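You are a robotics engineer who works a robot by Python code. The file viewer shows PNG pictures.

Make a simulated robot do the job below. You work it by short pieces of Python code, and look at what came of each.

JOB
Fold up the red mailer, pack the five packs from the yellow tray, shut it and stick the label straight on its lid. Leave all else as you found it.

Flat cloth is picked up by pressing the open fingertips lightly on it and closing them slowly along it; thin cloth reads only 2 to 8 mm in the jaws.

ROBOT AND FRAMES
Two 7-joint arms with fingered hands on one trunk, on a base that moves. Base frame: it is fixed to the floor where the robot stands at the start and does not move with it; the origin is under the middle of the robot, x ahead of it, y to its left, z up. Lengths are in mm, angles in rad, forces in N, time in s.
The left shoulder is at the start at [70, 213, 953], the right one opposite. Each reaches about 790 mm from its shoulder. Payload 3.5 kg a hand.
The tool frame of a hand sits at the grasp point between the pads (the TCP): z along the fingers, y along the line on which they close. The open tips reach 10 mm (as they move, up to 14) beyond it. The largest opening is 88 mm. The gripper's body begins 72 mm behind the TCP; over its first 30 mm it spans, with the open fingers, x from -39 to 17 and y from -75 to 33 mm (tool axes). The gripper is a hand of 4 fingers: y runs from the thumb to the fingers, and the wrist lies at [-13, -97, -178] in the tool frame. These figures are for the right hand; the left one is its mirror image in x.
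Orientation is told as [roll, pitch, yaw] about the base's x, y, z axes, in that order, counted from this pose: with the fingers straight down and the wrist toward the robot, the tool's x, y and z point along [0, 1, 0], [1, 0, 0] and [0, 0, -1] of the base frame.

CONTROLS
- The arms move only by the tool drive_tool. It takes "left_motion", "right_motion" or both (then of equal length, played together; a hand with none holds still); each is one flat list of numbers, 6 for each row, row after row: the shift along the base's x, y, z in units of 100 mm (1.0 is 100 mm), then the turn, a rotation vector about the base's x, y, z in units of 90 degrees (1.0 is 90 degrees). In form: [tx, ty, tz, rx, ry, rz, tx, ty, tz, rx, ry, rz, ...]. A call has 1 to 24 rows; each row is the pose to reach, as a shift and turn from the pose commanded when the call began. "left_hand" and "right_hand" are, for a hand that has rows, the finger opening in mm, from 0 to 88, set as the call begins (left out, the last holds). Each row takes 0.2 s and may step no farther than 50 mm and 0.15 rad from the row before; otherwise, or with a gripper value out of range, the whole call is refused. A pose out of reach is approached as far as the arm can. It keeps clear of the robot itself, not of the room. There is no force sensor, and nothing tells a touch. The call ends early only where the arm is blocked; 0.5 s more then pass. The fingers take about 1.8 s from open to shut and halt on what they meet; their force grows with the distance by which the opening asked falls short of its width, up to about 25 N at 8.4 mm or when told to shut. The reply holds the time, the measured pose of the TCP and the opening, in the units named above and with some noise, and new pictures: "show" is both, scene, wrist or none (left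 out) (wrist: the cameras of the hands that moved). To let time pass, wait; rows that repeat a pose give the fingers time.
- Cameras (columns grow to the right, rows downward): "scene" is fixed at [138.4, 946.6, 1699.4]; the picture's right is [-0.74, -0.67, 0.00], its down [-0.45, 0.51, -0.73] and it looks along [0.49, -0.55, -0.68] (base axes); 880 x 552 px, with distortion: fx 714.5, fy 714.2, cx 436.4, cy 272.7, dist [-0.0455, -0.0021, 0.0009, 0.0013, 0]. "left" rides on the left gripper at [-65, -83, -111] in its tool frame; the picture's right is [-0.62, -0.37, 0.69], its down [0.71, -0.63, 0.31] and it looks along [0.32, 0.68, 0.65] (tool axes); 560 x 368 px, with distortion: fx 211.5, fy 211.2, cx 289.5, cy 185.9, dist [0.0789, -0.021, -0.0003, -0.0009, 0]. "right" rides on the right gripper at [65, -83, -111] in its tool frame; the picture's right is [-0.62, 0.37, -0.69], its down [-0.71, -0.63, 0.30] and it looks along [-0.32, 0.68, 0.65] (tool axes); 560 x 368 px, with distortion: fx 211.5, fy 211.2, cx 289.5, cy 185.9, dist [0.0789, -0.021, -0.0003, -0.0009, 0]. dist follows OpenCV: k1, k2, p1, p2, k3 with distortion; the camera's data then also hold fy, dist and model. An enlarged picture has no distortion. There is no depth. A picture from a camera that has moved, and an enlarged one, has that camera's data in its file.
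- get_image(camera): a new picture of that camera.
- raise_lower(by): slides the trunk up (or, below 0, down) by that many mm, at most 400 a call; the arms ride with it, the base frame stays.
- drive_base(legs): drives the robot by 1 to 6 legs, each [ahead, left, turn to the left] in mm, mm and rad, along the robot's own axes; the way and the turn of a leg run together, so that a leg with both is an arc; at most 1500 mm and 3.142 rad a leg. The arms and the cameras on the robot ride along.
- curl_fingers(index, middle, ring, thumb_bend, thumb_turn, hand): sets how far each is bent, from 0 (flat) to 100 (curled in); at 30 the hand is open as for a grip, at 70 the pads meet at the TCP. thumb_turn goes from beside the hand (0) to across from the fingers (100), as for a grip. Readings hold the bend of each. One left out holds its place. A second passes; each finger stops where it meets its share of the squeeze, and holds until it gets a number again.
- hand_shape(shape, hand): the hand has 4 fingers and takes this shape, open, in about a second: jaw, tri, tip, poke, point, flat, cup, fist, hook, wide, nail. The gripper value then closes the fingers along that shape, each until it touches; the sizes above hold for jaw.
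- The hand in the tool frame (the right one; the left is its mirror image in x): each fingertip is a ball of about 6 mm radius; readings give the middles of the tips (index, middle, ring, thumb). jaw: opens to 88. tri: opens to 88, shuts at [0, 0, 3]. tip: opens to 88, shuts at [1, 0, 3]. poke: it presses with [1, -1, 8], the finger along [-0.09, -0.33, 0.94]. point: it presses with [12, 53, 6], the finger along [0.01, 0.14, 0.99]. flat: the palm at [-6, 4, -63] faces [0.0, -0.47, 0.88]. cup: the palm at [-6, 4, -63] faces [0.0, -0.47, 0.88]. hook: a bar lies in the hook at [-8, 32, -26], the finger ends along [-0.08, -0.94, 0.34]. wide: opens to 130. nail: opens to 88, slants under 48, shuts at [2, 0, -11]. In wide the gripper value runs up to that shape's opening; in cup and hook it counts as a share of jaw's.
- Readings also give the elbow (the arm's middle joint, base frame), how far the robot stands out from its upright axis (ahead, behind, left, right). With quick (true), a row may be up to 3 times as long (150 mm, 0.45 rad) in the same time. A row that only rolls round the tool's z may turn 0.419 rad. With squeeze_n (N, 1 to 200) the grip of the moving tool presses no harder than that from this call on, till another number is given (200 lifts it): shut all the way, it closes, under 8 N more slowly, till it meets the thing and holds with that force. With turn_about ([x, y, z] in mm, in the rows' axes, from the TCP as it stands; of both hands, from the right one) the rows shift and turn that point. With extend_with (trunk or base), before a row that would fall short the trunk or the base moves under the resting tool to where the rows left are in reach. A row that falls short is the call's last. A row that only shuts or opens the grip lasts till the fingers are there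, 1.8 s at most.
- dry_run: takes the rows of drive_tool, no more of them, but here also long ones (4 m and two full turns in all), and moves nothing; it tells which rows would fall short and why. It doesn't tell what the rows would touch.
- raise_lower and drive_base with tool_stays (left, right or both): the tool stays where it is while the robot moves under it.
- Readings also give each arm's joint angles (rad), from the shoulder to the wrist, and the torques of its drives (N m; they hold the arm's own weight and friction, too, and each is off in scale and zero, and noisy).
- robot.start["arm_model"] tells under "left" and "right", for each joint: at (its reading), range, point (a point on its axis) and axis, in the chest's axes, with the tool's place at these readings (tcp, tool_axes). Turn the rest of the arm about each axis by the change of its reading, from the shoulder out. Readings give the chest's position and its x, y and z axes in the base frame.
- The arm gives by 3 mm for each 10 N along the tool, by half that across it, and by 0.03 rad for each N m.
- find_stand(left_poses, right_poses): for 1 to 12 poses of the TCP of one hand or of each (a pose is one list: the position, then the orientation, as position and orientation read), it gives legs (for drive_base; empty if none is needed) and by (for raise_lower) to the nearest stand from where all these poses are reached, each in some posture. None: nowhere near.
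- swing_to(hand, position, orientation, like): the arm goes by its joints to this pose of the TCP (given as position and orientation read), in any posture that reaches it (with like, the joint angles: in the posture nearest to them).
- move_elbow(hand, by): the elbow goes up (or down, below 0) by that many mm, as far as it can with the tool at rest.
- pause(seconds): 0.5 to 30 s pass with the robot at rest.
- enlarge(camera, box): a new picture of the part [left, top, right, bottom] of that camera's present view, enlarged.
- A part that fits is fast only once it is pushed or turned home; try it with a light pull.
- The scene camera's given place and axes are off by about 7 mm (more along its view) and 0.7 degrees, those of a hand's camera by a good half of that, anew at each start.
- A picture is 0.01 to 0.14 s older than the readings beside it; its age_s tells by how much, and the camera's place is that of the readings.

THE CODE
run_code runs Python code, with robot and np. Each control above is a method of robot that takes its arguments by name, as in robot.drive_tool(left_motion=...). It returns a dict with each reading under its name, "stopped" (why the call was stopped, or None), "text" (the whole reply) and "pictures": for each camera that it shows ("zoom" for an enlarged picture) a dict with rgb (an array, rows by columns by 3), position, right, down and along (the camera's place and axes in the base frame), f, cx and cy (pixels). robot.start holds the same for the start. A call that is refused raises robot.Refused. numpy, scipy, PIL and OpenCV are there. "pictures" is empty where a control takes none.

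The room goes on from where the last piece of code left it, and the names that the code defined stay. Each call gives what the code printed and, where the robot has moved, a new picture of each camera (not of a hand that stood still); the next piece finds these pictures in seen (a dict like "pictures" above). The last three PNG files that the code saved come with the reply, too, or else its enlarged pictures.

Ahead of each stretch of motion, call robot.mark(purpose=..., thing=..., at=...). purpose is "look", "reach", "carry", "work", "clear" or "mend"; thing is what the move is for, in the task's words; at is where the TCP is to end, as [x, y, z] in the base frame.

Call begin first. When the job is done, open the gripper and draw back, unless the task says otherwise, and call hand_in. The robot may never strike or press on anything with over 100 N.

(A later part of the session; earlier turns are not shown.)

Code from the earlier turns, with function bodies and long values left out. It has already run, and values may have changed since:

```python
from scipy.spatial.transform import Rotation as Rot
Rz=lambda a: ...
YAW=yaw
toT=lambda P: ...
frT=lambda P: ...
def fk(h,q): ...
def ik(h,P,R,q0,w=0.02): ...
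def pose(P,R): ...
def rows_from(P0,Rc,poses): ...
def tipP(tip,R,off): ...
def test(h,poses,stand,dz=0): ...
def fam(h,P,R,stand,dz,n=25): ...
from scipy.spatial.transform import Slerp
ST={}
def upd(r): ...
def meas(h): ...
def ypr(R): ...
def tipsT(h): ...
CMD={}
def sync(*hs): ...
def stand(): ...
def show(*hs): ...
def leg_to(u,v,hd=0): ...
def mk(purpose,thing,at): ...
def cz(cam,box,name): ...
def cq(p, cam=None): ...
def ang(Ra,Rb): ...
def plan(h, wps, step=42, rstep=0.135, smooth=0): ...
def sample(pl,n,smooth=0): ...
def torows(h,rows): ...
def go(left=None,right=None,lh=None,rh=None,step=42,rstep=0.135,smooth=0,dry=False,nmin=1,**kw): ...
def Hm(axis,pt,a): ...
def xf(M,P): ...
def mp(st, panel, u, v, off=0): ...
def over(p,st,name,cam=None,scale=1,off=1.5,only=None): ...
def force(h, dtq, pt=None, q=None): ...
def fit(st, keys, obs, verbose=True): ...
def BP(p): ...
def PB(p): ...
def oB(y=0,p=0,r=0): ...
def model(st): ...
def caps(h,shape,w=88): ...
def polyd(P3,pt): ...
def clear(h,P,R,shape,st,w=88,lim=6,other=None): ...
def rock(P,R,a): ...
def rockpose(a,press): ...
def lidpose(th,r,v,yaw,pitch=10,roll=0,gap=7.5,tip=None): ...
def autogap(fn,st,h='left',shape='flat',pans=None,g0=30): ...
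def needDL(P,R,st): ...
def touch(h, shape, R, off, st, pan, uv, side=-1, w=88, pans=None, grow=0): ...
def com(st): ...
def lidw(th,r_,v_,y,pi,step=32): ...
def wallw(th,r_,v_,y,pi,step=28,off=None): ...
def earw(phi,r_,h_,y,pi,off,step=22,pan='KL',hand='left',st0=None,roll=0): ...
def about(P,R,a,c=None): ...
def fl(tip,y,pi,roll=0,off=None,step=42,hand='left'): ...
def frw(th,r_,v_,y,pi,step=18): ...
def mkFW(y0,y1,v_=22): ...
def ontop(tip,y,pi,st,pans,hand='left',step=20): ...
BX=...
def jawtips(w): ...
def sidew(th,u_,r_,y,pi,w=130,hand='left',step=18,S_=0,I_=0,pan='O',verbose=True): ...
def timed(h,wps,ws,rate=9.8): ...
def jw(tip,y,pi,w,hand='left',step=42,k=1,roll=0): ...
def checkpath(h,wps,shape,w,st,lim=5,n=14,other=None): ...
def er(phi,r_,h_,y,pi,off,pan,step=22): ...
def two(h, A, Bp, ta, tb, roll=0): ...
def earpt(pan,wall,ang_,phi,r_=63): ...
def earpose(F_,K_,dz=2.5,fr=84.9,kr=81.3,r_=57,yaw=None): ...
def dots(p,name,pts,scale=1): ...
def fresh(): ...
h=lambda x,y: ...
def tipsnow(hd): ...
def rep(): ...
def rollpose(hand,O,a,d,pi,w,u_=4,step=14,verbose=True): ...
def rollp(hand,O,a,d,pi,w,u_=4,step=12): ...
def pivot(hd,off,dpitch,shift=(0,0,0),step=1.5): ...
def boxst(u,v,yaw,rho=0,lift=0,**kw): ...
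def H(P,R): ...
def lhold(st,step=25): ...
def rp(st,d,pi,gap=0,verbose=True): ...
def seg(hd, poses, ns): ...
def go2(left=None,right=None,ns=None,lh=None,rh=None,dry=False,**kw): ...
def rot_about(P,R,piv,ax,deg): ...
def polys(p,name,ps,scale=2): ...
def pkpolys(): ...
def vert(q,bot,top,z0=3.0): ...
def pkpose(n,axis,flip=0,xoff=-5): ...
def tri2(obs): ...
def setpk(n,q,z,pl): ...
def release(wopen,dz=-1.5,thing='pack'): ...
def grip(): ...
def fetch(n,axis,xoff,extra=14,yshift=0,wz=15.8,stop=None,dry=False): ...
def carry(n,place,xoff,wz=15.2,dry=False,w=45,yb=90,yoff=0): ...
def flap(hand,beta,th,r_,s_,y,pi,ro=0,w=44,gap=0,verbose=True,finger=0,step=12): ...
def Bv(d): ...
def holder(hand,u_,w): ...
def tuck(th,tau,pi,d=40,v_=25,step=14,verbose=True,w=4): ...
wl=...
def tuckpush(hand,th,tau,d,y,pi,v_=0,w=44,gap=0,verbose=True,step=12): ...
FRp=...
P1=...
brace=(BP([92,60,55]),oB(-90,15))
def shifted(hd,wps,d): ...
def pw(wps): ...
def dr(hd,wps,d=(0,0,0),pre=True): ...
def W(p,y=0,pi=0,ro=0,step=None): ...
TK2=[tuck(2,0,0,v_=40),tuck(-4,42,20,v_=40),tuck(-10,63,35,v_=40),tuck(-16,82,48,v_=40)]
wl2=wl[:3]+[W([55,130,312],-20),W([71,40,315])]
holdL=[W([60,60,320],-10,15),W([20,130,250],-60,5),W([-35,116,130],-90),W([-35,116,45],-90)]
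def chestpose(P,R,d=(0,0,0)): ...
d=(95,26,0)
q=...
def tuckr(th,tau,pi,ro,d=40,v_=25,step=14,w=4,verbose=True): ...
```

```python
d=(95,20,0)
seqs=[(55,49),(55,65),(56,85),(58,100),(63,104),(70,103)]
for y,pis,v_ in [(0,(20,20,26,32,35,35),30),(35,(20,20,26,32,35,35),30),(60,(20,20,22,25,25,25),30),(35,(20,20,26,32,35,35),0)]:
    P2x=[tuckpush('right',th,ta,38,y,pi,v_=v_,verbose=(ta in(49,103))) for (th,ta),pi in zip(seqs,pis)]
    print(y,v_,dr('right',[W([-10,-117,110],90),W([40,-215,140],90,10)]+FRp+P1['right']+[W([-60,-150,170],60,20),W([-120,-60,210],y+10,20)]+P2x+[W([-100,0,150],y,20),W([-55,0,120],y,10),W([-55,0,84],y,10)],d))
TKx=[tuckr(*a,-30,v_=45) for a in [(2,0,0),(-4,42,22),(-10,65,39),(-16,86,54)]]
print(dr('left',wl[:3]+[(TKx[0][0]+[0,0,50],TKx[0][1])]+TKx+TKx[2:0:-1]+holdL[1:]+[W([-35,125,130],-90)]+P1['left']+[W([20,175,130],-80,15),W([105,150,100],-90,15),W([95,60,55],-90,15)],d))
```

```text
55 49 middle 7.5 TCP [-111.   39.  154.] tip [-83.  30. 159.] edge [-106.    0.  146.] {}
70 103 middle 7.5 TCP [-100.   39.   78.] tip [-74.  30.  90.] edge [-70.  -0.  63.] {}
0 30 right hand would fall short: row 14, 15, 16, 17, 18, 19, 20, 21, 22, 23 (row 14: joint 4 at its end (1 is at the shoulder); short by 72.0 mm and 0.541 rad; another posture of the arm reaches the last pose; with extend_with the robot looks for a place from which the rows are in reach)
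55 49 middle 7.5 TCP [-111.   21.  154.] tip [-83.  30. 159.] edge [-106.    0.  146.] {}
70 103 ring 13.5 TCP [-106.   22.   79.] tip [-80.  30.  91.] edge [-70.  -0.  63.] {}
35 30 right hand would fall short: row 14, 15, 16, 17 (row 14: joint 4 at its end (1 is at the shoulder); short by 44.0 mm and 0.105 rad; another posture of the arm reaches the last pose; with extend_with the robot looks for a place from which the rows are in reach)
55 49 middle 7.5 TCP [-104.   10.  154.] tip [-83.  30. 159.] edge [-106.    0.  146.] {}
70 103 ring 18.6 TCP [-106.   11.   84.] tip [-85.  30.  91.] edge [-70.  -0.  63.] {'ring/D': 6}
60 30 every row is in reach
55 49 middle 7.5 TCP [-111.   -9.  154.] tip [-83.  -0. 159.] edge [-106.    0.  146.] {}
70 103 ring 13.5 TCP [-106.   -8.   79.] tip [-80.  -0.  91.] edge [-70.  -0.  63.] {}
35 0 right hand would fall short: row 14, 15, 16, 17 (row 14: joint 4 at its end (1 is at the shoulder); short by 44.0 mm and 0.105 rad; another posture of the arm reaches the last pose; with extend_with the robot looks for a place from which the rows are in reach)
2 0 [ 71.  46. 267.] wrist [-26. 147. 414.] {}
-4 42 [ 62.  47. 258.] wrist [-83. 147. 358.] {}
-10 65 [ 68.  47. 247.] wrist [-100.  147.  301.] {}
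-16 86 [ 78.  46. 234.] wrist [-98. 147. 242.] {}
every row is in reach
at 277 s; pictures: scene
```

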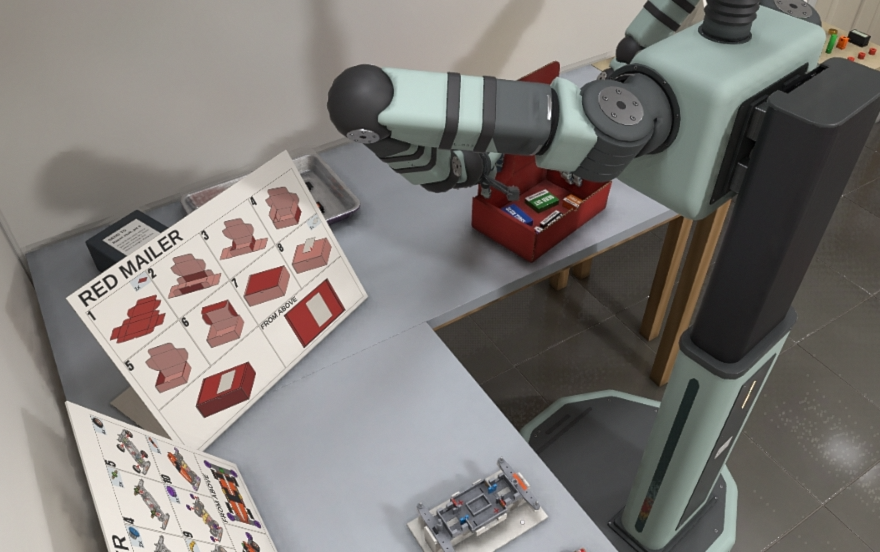

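```python
def tuckthumb(th,tau,d,y,pi,v_=30,w=70,gap=0,verbose=True,step=12,hand='right',other=None):
    st=dict(BX,D=th+90-BX['K'],T=tau,DL=90,DR=90); R=oB(y,pi); off=jawtips(w)[3]
    P,b=touch(hand,'jaw',R,off,st,'T',(300+d,v_),w=w,pans=('T',))
    P=P-model(st)['T'][0][:3,2]*gap
    if verbose: print(th,tau,b[1],round(b[0],1),'TCP',PB(P).round(0),'tip',PB(P+R@off).round(0),'edge',PB(mp(st,'T',364,0)).round(0),{k:v for k,v in clear(hand,P,R,'jaw',st,w=w,lim=12,other=other).items() if not k.endswith('/T')})
    return (P,R,step)
br=W([95,60,55],-90,15)
for d in [(95,20,0),(110,20,0)]:
  for y,pi in [(0,28),(15,28)]:
    P2x=[tuckthumb(th,ta,38,y,pi,verbose=(d[0]==95 and y==0),other=(br[0],br[1],'left','jaw',88)) for (th,ta) in seqs]
    print(d,y,dr('right',[W([-10,-117,110],90),W([40,-215,140],90,10)]+FRp+P1['right']+[W([-30,-160,170],60,20),W([-40,-50,215],y+20,20)]+P2x+[W([-60,20,150],y,20),W([-55,0,120],y,10),W([-55,0,84],y,10)],d))
```

```text
55 49 thumb 7.5 TCP [-48.  30. 181.] tip [-83.  30. 159.] edge [-106.    0.  146.] {}
55 65 thumb 7.5 TCP [-46.  30. 170.] tip [-81.  30. 149.] edge [-100.   -0.  129.] {}
56 85 thumb 7.5 TCP [-40.  30. 156.] tip [-75.  30. 134.] edge [-86.   0. 109.] {}
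58 100 thumb 7.5 TCP [-35.  30. 144.] tip [-70.  30. 122.] edge [-72.  -0.  95.] {}
63 104 thumb 7.5 TCP [-36.  30. 130.] tip [-71.  30. 108.] edge [-69.   0.  81.] {}
70 103 thumb 7.5 TCP [-39.  30. 112.] tip [-74.  30.  90.] edge [-70.  -0.  63.] {'thumb/F': 11}
(95, 20, 0) 0 right hand would fall short: row 15, 16, 17, 18, 19, 20, 21, 22 (row 15: joint 4 at its end (1 is at the shoulder); short by 74.0 mm and 0.314 rad; another posture of the arm reaches the last pose; with extend_with the robot looks for a place from which the rows are in reach)
(95, 20, 0) 15 every row is in reach
(110, 20, 0) 0 right hand would fall short: row 15, 16, 17, 18, 19, 20, 21 (row 15: the arm would meet the robot's body; short by 46.0 mm and 0.192 rad; another posture of the arm reaches the last pose; with extend_with the robot looks for a place from which the rows are in reach)
(110, 20, 0) 15 every row is in reach
at 277 s; pictures: scene
```

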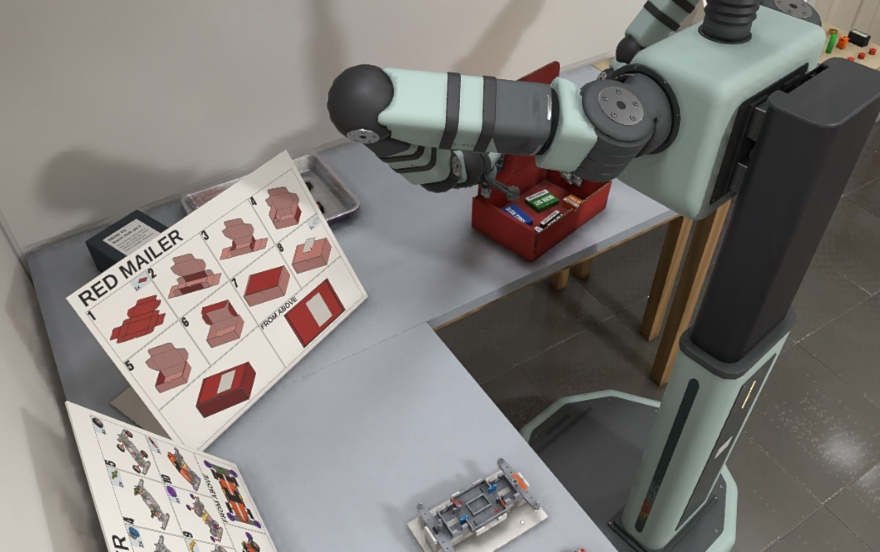

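```python
before={hd:meas(hd) for hd in ('left','right')}; cmd0=dict(CMD)
mk('reach','tuck flap of the red mailer',TKx[0][0])
r=upd(robot.drive_base(legs=[[-105.,-20.,0.]],tool_stays='both'))
print(r['text'][:600])
print(stand())
for hd in before:
    P,R=meas(hd); print(hd,(P-before[hd][0]).round(1),np.degrees(Rot.from_matrix(R@before[hd][1].T).as_rotvec()).round(1),'cmd-meas before',(cmd0[hd][0]-before[hd][0]).round(1))
print(ST['right_joint torques'],ST['left_joint torques'],ST['right_gripper_width'])
```

```text
t: 280.4
left_position: [770.1, 90.0, 929.0]
left_orientation: [-0.001, -0.369, -1.181]
left_gripper_width: 43.1
left_shape: wide
left_bend: [50.0, 50.0, 50.0, 52.0, 100.0]
left_fingertips: [[-5.8, 28.3, 3.8], [9.3, 27.8, 3.4], [23.1, 27.8, 0.4], [0.2, -28.5, 3.2]]
left_joint angles: [1.981, 0.798, 0.382, 1.979, -0.36, -0.033, -1.642]
left_joint torques: [10.07, -2.64, 5.19, -0.38, -1.01, -0.43, 0.02]
left_elbow: [620.9, 405.3, 1277.2]
right_position: [722.0, -154.0, 819.8]
right_orientation: [0.002, -0.002, 1.526]
right_gripper_width: 2.4
right_shape: wide
right_bend: [70.0, 70.0, 71.0, 65.0,
[-490.8 -165.7    9.6 1216. ]
left [ 1.4  2.1 -1.3] [ 0.  0. -0.] cmd-meas before [ 2.1  1.1 -0.9]
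right [1.  0.1 0.2] [-0.   0.1  0.3] cmd-meas before [ 1.2 -1.4 -5.3]
[11.68, -2.23, 2.6, -2.62, -0.43, 1.32, 0.0] [10.07, -2.64, 5.19, -0.38, -1.01, -0.43, 0.02] 2.4
at 280 s; pictures: scene
```

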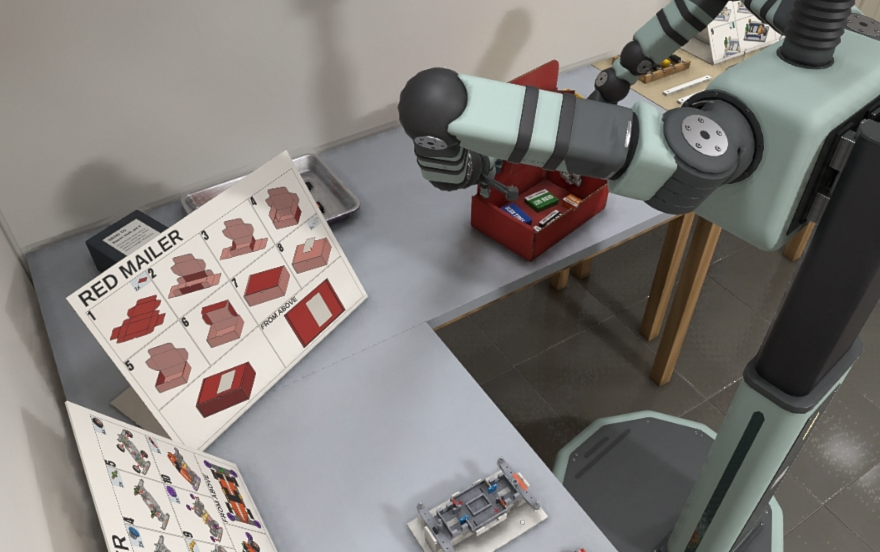

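```python
for hd in ('left','right'):
    print(hd,(tipsnow(hd)-tipsT(hd)).mean(0).round(1),(CMD[hd][0]-meas(hd)[0]).round(1))
BX['DL']=58
TKx=[tuckr(*a,-30,v_=45) for a in [(2,0,0),(-4,42,22),(-10,65,39),(-16,86,54)]]
Rup=TKx[0][1]
mid=Slerp([0,1],Rot.from_matrix([wl[2][1],Rup]))(0.55).as_matrix()
wl3=wl[:3]+[(BP([58,135,308]),mid),(TKx[0][0]+Bv([0,22,42]),Rup)]
checkpath('left',wl3,'jaw',50,BX,lim=8,n=24)
go(left=wl3,dry=True)
```

```text
left [ 0.5 -0.3  0. ] [ 0.7 -1.   0.4]
right [ 1.9  0.  -1.2] [ 0.1 -1.5 -5.5]
2 0 [ 71.  46. 267.] wrist [-26. 147. 414.] {}
-4 42 [ 62.  47. 258.] wrist [-83. 147. 358.] {}
-10 65 [ 68.  47. 247.] wrist [-100.  147.  301.] {}
-16 86 [ 78.  46. 234.] wrist [-98. 147. 242.] {}
left 0 [ 26.6 140.7 149.9] {'index/DL': 1, 'middle/DL': -8, 'ring/DL': -2}
left 1 [ 26.2 151.2 149.8] {'index/DL': -6, 'middle/DL': -6, 'ring/DL': 6}
left 2 [ 29.2 160.8 150.1] {'index/DL': -8, 'middle/DL': 3}
left 3 [ 34.1 170.  150.6] {'index/DL': 2}
13 rows: every row is in reach
at 280 s; pictures: scene
```

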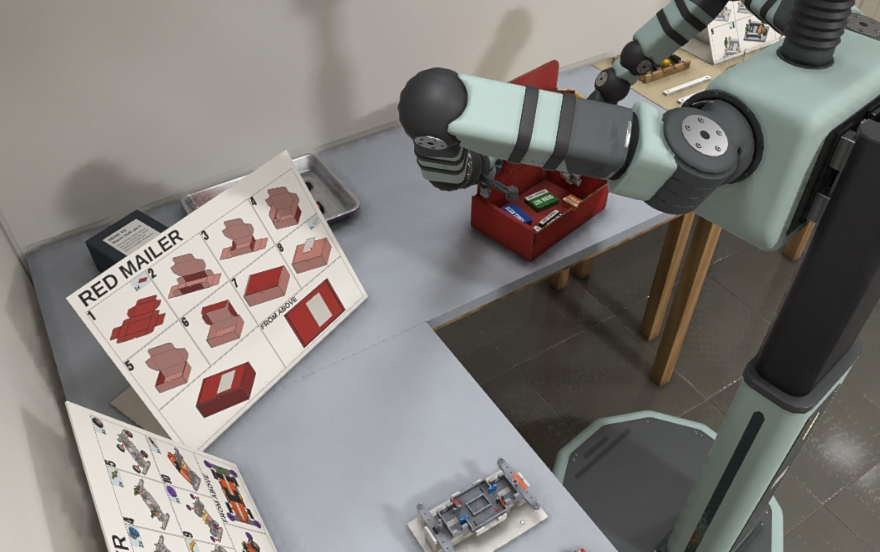

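```python
mk('reach','tuck flap of the red mailer',TKx[0][0])
go(left=wl3,smooth=1)
show('left')
pl=robot.get_image(camera='left')['pictures']['left']; pl['cam']='left'
pr=robot.get_image(camera='right')['pictures']['right']; pr['cam']='right'
ps=robot.get_image(camera='scene')['pictures']['scene']; ps['cam']='scene'
PAN=['D','T','DL','DR','F','K','OL','OR','SL','SR']
over(pl,BX,'ol',cam='left',scale=2,only=PAN); over(pr,BX,'or',cam='right',scale=2,only=PAN)
z=cz('scene',[430,20,660,270],'zs'); over(z,BX,'zs',cam='scene',only=PAN)
```

```text
left P [ 10.9 -14.7 308. ] ypr [ 14.1  -0.  -29.9] err [ 0.   1.3 -0.8] rot [0.1 0.  0.1] w 43.1 elbow [-292.1  200.4  634.2]
   tips [[40.0, -14.5, 307.6], [36.3, -1.7, 300.4], [33.0, 11.3, 296.2], [-16.4, -23.0, 305.1]] tq [9.88, -0.41, 3.79, -3.21, -0.45, 0.67, -0.05]
at 284 s; pictures: scene, left, ol.png, or.png, zs.png
```

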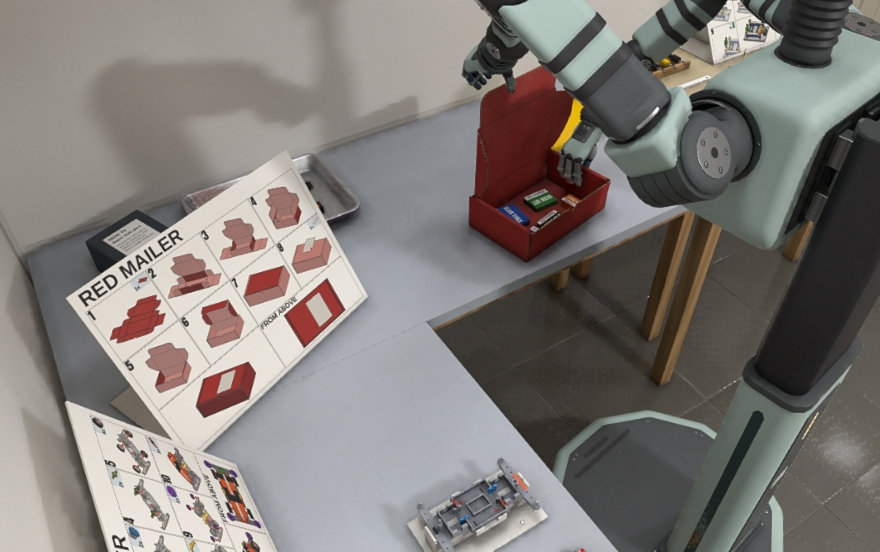

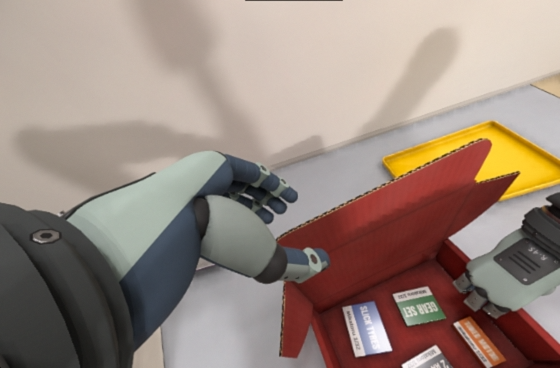

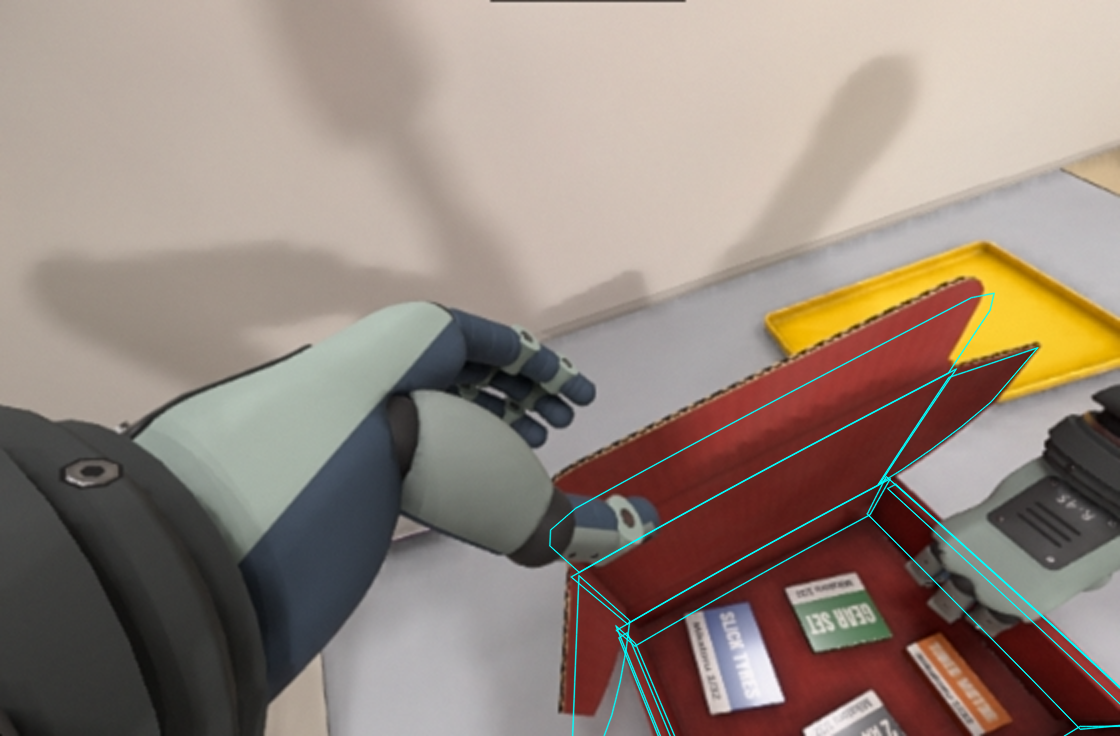

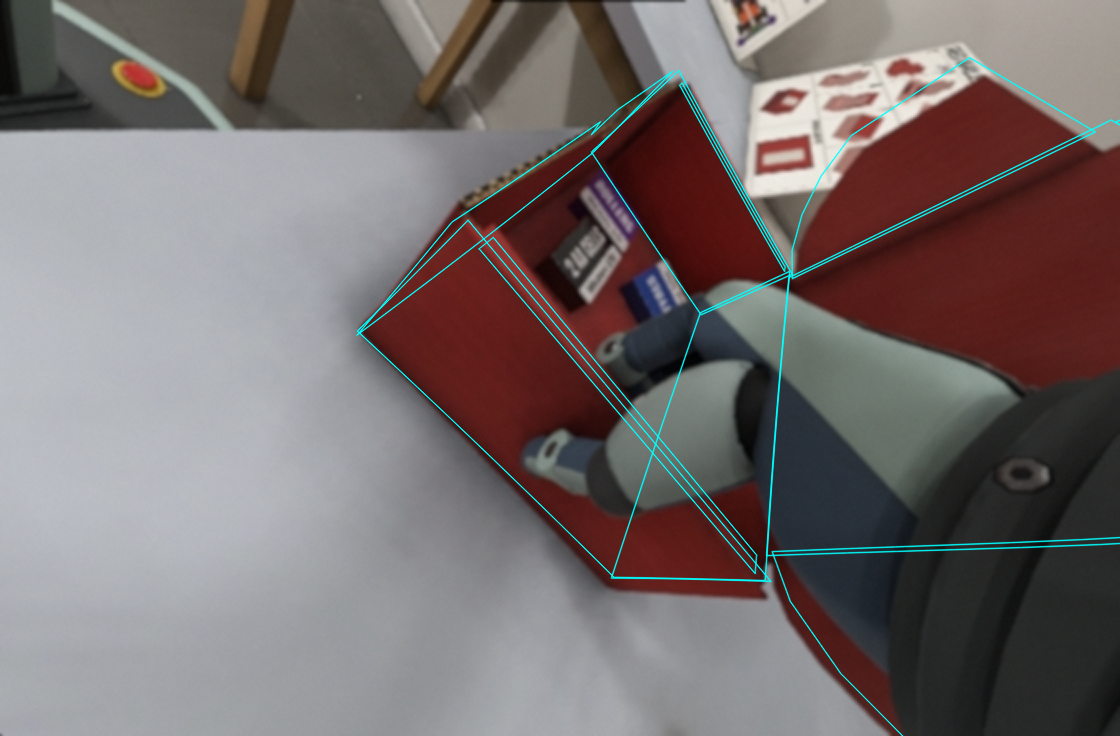

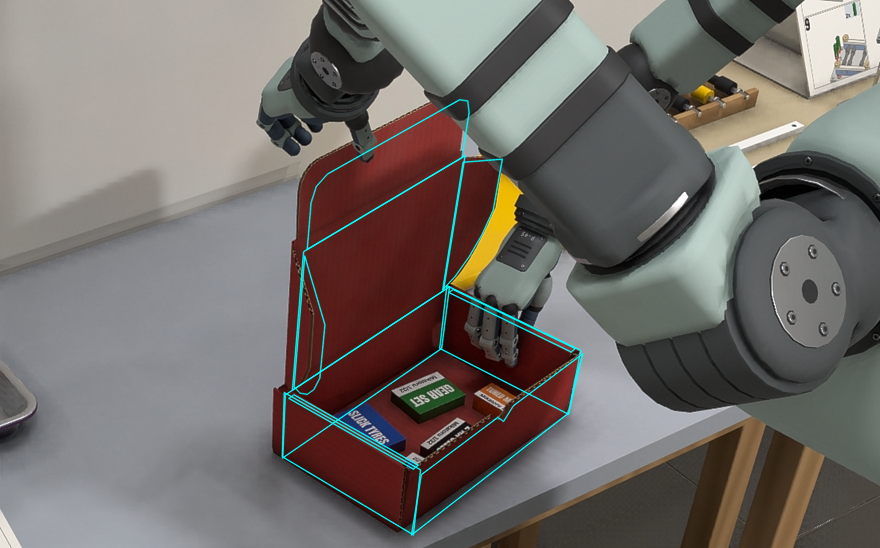

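```python
obs=[(z,'K',(152,119,-1.5),(273,388)),(z,'base',(79,120,-1.5),(273,453)),(z,'base',(-79,-120,-1.5),(569,413)),(z,'F',(-149.3,-119,0),(580,352)),(z,'D',(300,109.5,0),(293,241)),(z,'DR',(270.5,-173,0),(499,160)),
 (pl,'DR',(270.5,-173,0),h(1037,344)),(pl,'DL',(270.5,173,0),h(562,712)),(pl,'T',(362,-94,0),h(975,280)),
 (pr,'base',(-79,-120.5,-1.5),h(359,331)),(pr,'base',(79,-120.5,-1.5),h(610,590)),(pr,'DL',(270.5,173,1.5),h(985,76)),(pr,'F',(-149.3,119,0),h(683,78))]
s=fit(BX,['u','v','yaw','D','DL','DR','T'],obs)
over(z,s,'zs',cam='scene',only=PAN); over(pl,s,'ol',cam='left',scale=2,only=PAN)
```

```text
{'u': -35.7, 'v': -97.8, 'yaw': 12.4, 'F': 87.5, 'K': 90.7, 'D': -0.1, 'DL': 60.4, 'roll': 0, 'KL': 90, 'T': 5.7, 'tilt': 0, 'FL': 90, 'OL': 90, 'SL': 90, 'IL': 90, 'FR': 90, 'KR': 90, 'OR': 90, 'SR': 90, 'IR': 90, 'DR': 4.4, 'w': 0} 
res mm [[3.2, -0.1], [0.7, -0.1], [-1.9, 1.9], [-0.0, 2.2], [-1.9, 1.7], [2.1, -2.5], [-0.5, -0.0], [0.3, 0.1], [-0.9, 1.5], [-0.9, 1.0], [1.0, 0.1], [-1.0, 0.6], [-2.3, 2.6]]
at 284 s; pictures: zs.png, ol.png
```

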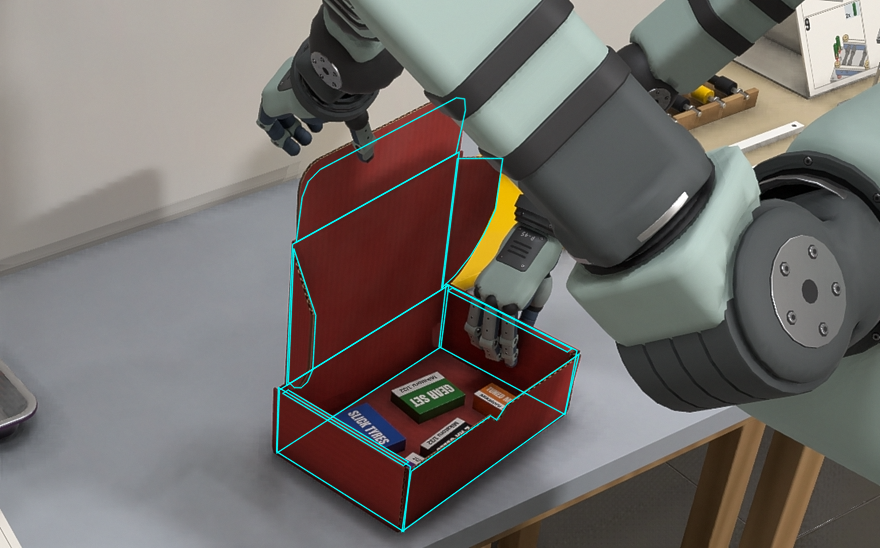

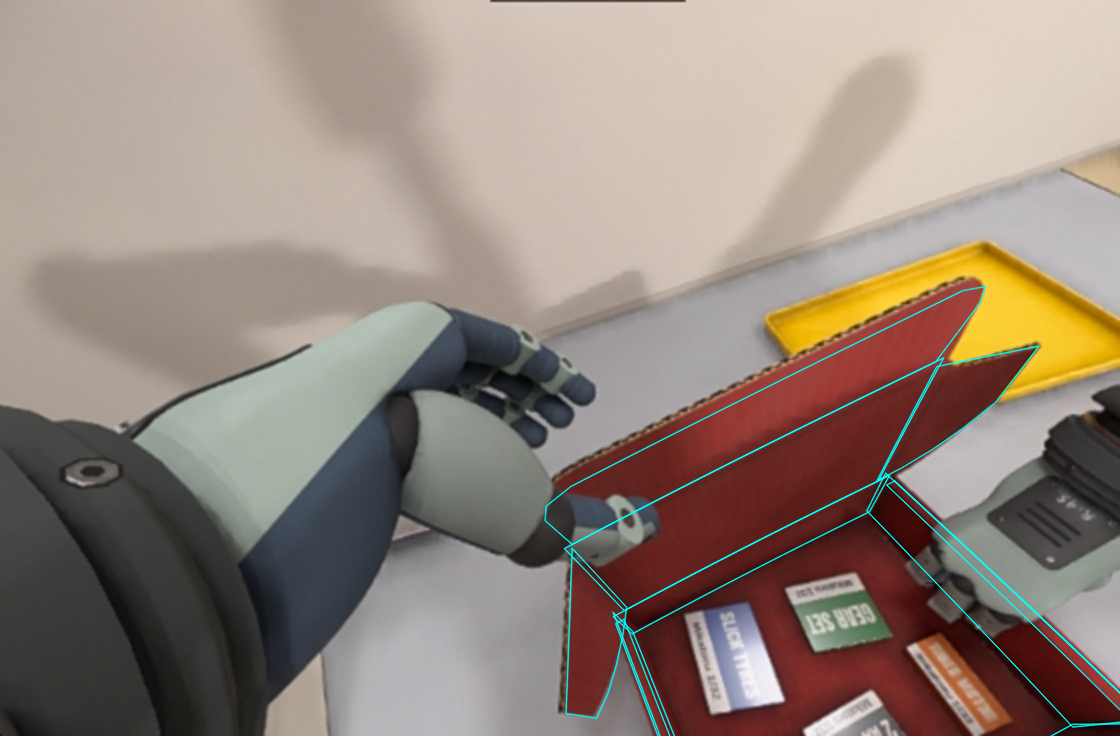

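```python
BX.update(u=-35.7,v=-97.8,yaw=12.4,D=0.8,T=0,DL=59,DR=2)
TKx=[tuckr(*a,-30,v_=48) for a in [(1.5,0,0),(-4,42,22),(-10,65,39),(-16,86,54)]]
print(PB(CMD['left'][0]).round(1))
go(left=TKx,dry=True)
go(left=[(TKx[0][0],TKx[0][1],16)],lh=26)
go(left=[(TKx[0][0],TKx[0][1])],lh=0)
show('left')
```

```text
1.5 0 [ 72.  50. 267.] wrist [-25. 150. 414.] {}
-4 42 [ 62.  50. 258.] wrist [-83. 150. 358.] {}
-10 65 [ 68.  50. 247.] wrist [-100.  150.  301.] {}
-16 86 [ 78.  50. 234.] wrist [-98. 150. 242.] {}
[ 63.1  69.9 308.8]
11 rows: every row is in reach
left P [ 23.7 -32.5 266.3] ypr [ 12.6   0.1 -29.7] err [-0.4  1.4 -0.5] rot [ 0.3 -0.   0.2] w 0.0 elbow [-253.4  192.2  609.6]
   tips [[27.0, -37.2, 266.0], [25.4, -25.8, 260.1], [21.6, -11.4, 254.4], [17.1, -34.4, 264.8]] tq [11.15, 0.31, 3.98, -2.73, -0.44, 0.65, 0.03]
at 287 s; pictures: scene, left
```

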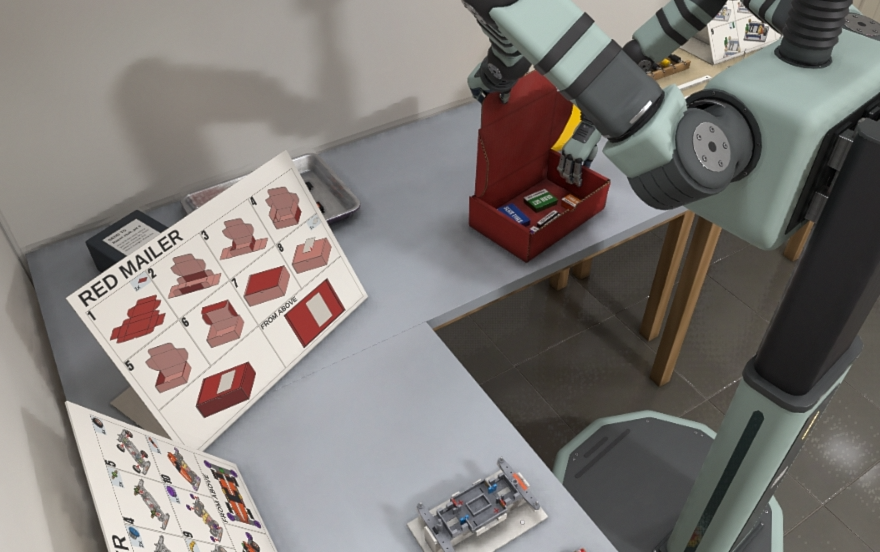

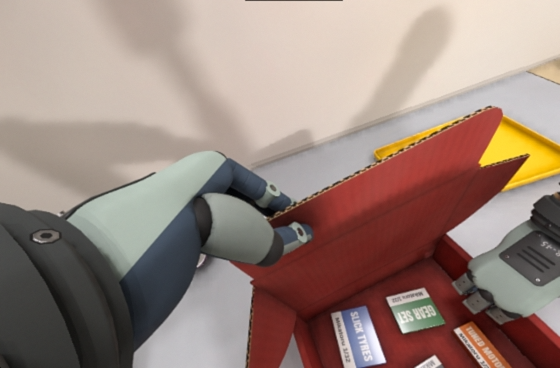

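```python
TKy=[tuckr(*a,-30,v_=48) for a in [(1,8,24),(-2,25,32),(-6,48,38),(-11,68,45),(-16,88,55)]]
assert go(left=TKy,dry=True)
mk('work','tuck flap of the red mailer',TKy[-1][0])
go(left=TKy,rstep=0.11)
show()
pl=robot.get_image(camera='left')['pictures']['left']; pl['cam']='left'
s=dict(BX,D=-16.7,T=88)
over(pl,s,'ol',cam='left',scale=2,only=PAN)
z=cz('scene',[430,20,660,270],'zs'); over(z,s,'zs',cam='scene',only=PAN)
```

```text
1 8 [ 67.  50. 266.] wrist [-81. 150. 362.] {}
-2 25 [ 65.  50. 263.] wrist [-95. 150. 337.] {}
-6 48 [ 64.  50. 255.] wrist [-103.  150.  312.] {}
-11 68 [ 70.  50. 245.] wrist [-103.  150.  281.] {}
-16 88 [ 78.  50. 232.] wrist [-99. 150. 238.] {}
8 rows: every row is in reach
left P [ 30.3 -32.  237.8] ypr [ 13.2  55.5 -30.4] err [0.7 0.8 5.4] rot [-0.1 -0.5  0.5] w 0.0 elbow [-231.5  228.6  350.8]
   tips [[33.8, -37.4, 240.4], [37.5, -23.4, 237.7], [40.4, -9.7, 236.0], [27.7, -33.4, 232.5]] tq [4.24, 1.3, -0.8, 0.26, 0.67, 2.52, -0.1]
right P [ -19.9 -213.2   39.6] ypr [104.4   0.2   0.1] err [2.  1.2 4.6] rot [0.2 0.2 0.4] w 2.8 elbow [-101.7 -446.2  450.6]
   tips [[-27.6, -209.3, 36.6], [-13.7, -206.2, 37.7], [0.6, -202.8, 40.2], [-18.0, -224.1, 38.7]] tq [13.42, -1.29, 2.55, -1.08, -0.08, -0.2, 0.17]
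at 289 s; pictures: scene, left, ol.png, zs.png
```

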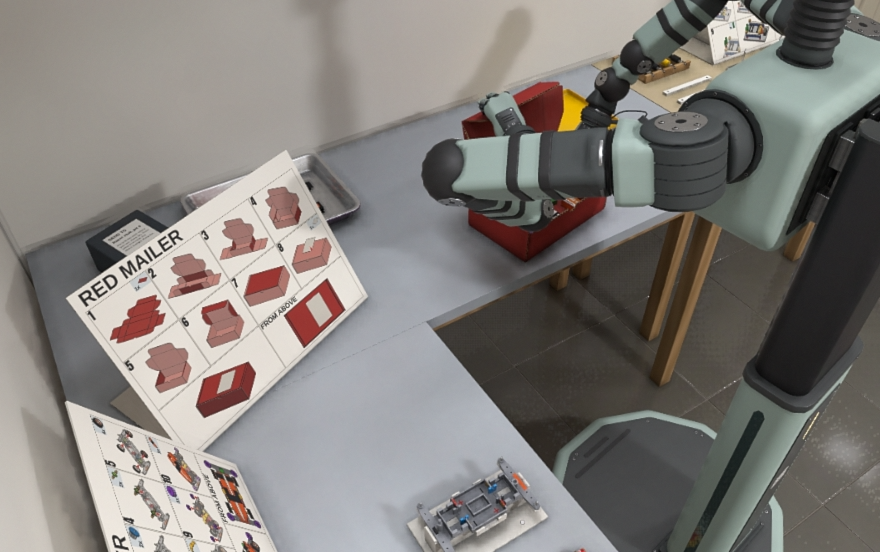

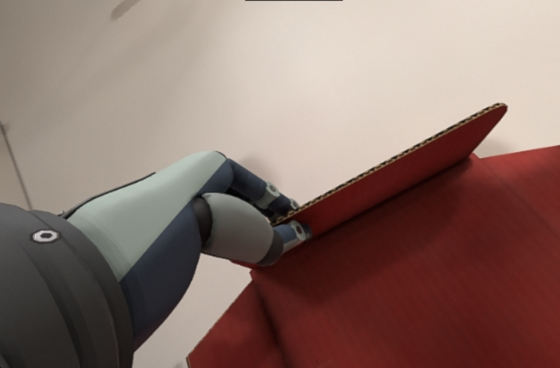

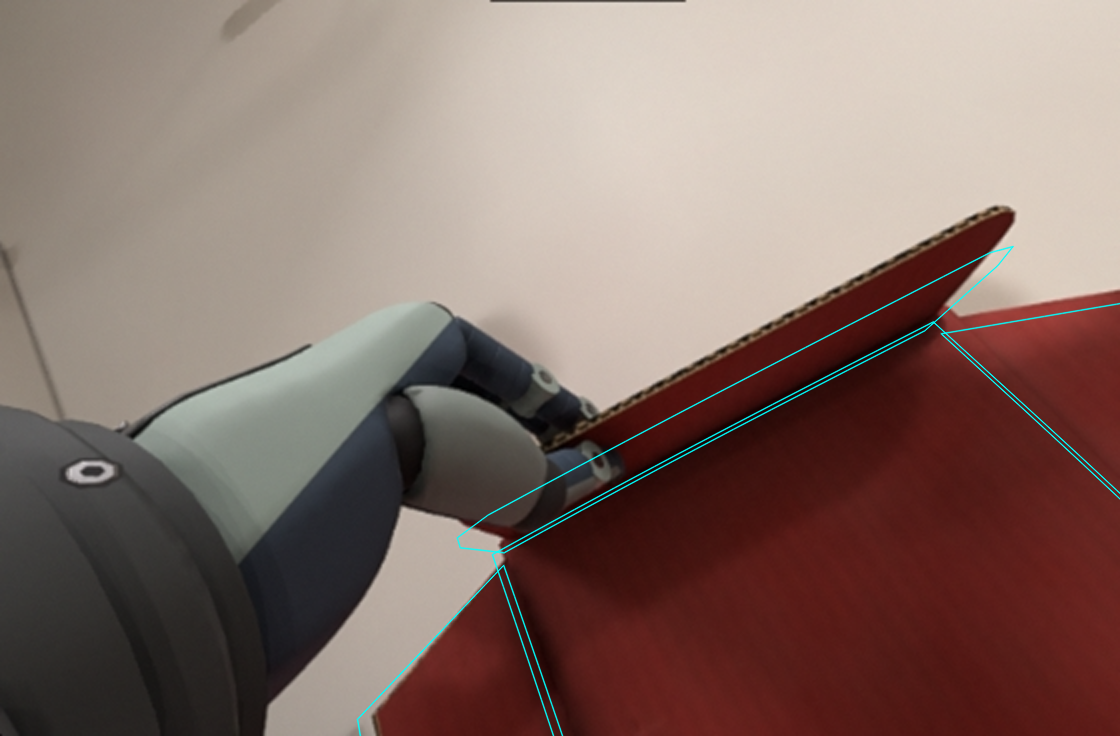

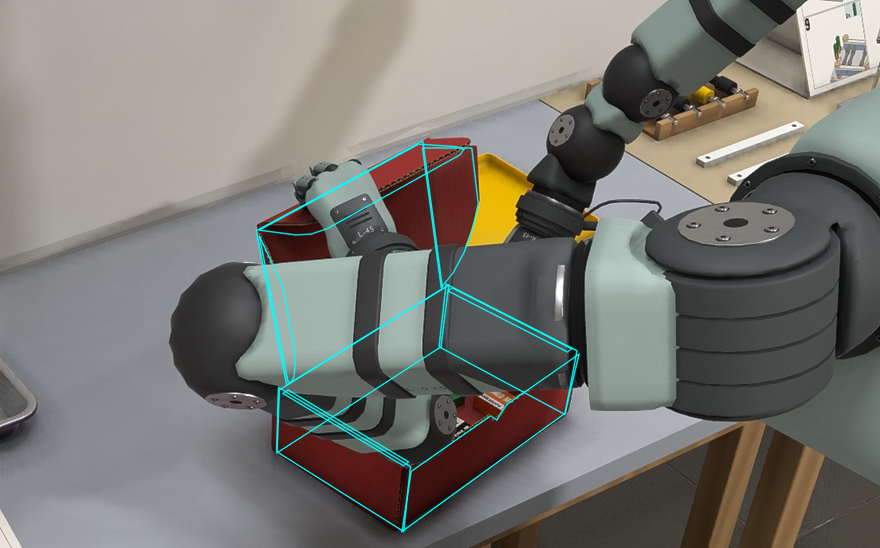

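```python
obs=[(pl,'T',(362,-94,0),h(1005,209)),(pl,'DR',(294,-108,0),h(957,317)),(pl,'DL',(270.5,173,0),h(376,716)),(pl,'D',(300,109.5,0),h(499,545))]
s2=fit(s,['D','T','DL'],obs)
over(pl,s2,'ol',cam='left',scale=2,only=PAN)
print(ST['left_joint angles'], toT(ST['left_elbow']))
```

```text
{'u': -35.7, 'v': -97.8, 'yaw': 12.4, 'F': 87.5, 'K': 90.7, 'D': -13.1, 'DL': 74.0, 'roll': 0, 'KL': 90, 'T': 78.3, 'tilt': 0, 'FL': 90, 'OL': 90, 'SL': 90, 'IL': 90, 'FR': 90, 'KR': 90, 'OR': 90, 'SR': 90, 'IR': 90, 'DR': 2, 'w': 0} 
res mm [[-0.2, 0.4], [-2.0, 3.7], [1.4, 2.5], [-5.6, 4.1]]
[1.316, 0.553, 0.824, 1.972, -1.475, 0.702, -2.114] [-231.5  228.6  350.8]
at 289 s; pictures: ol.png
```

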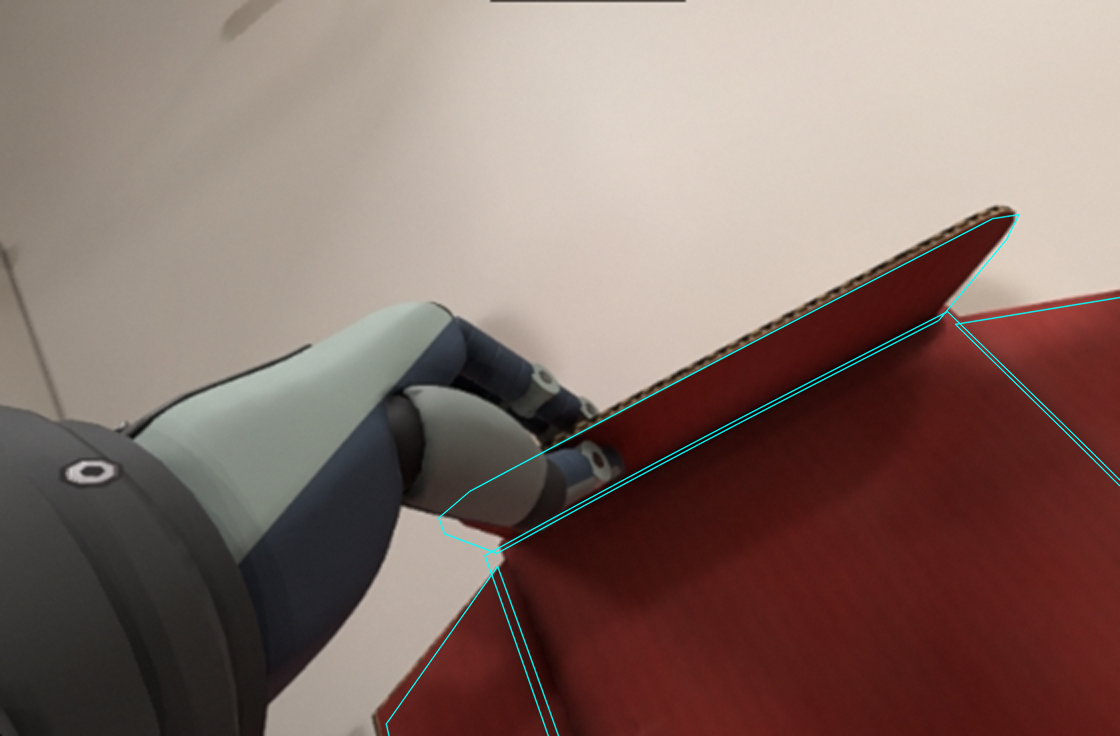

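```python
back=[tuckr(-5,60,48,-30,v_=48),tuckr(4,44,44,-30,v_=48)]
st=dict(BX,D=3.3,T=45)
Rb=back[-1][1]; dirT=Bv([-np.sin(np.radians(48)),0,np.cos(np.radians(48))])
Rh=oB(-90,0)
sl=Slerp([0,1],Rot.from_matrix([Rb,Rh]))
wout=[(back[-1][0]+dirT*42+Bv([0,18,0]),Rb,22),(BP([-25,115,265]),sl(0.35).as_matrix()),(BP([-48,122,185]),sl(0.8).as_matrix()),(BP([-42,117,110]),Rh),(BP([-38,116.5,47]),Rh,24)]
c0=CMD['left']; CMD['left']=back[-1][:2]
checkpath('left',wout,'jaw',40,st,lim=10,n=24,other=(*meas('right'),'right','jaw',4))
CMD['left']=c0
go(left=back+wout,dry=True)
```

```text
-5 60 [ 55.  50. 248.] wrist [-119.  150.  275.] {}
4 44 [ 35.  50. 253.] wrist [-137.  150.  291.] {}
left 21 [-40.1 116.8  79.8] {'cuff/DL': 10}
left 22 [-39.  116.6  63.4] {'cuff/DL': 8}
left 23 [-38.  116.5  47. ] {'cuff/DL': 8}
20 rows: every row is in reach
at 289 s; pictures: scene
```

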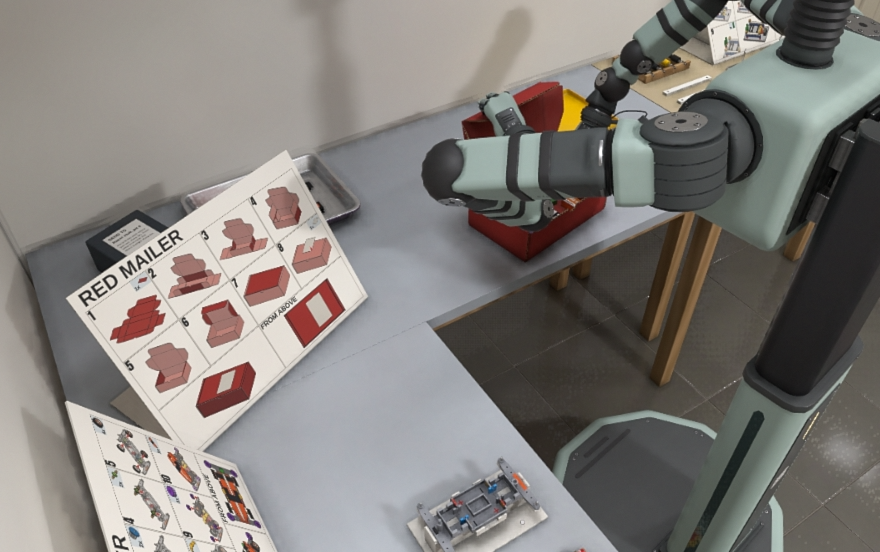

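```python
mk('clear','tuck flap of the red mailer',wout[0][0])
go(left=back)
mk('reach','left wall of the red mailer',wout[-1][0])
go(left=[(back[-1][0]+dirT*4,Rb,4)]+wout,lh=40,smooth=1)
show('left')
pl=robot.get_image(camera='left')['pictures']['left']; pl['cam']='left'
BX.update(D=3.3,T=45)
over(pl,BX,'ol',cam='left',scale=2,only=PAN)
z=cz('scene',[430,20,660,270],'zs'); over(z,BX,'zs',cam='scene',only=PAN)
pr=robot.get_image(camera='right')['pictures']['right']; pr['cam']='right'
over(pr,BX,'or',cam='right',scale=2,only=PAN)
```

```text
left P [-99.4   9.8  47.1] ypr [-77.3  -0.2   0. ] err [-1.6  1.9  0.1] rot [0.2 0.  0.3] w 39.4 elbow [-234.7  255.5  448.2]
   tips [[-98.4, -16.4, 43.7], [-84.1, -13.0, 44.2], [-71.6, -10.7, 46.4], [-106.1, 35.8, 45.8]] tq [10.59, 0.21, 4.26, -0.16, -0.58, -0.09, -0.02]
at 295 s; pictures: scene, left, ol.png, zs.png, or.png
```

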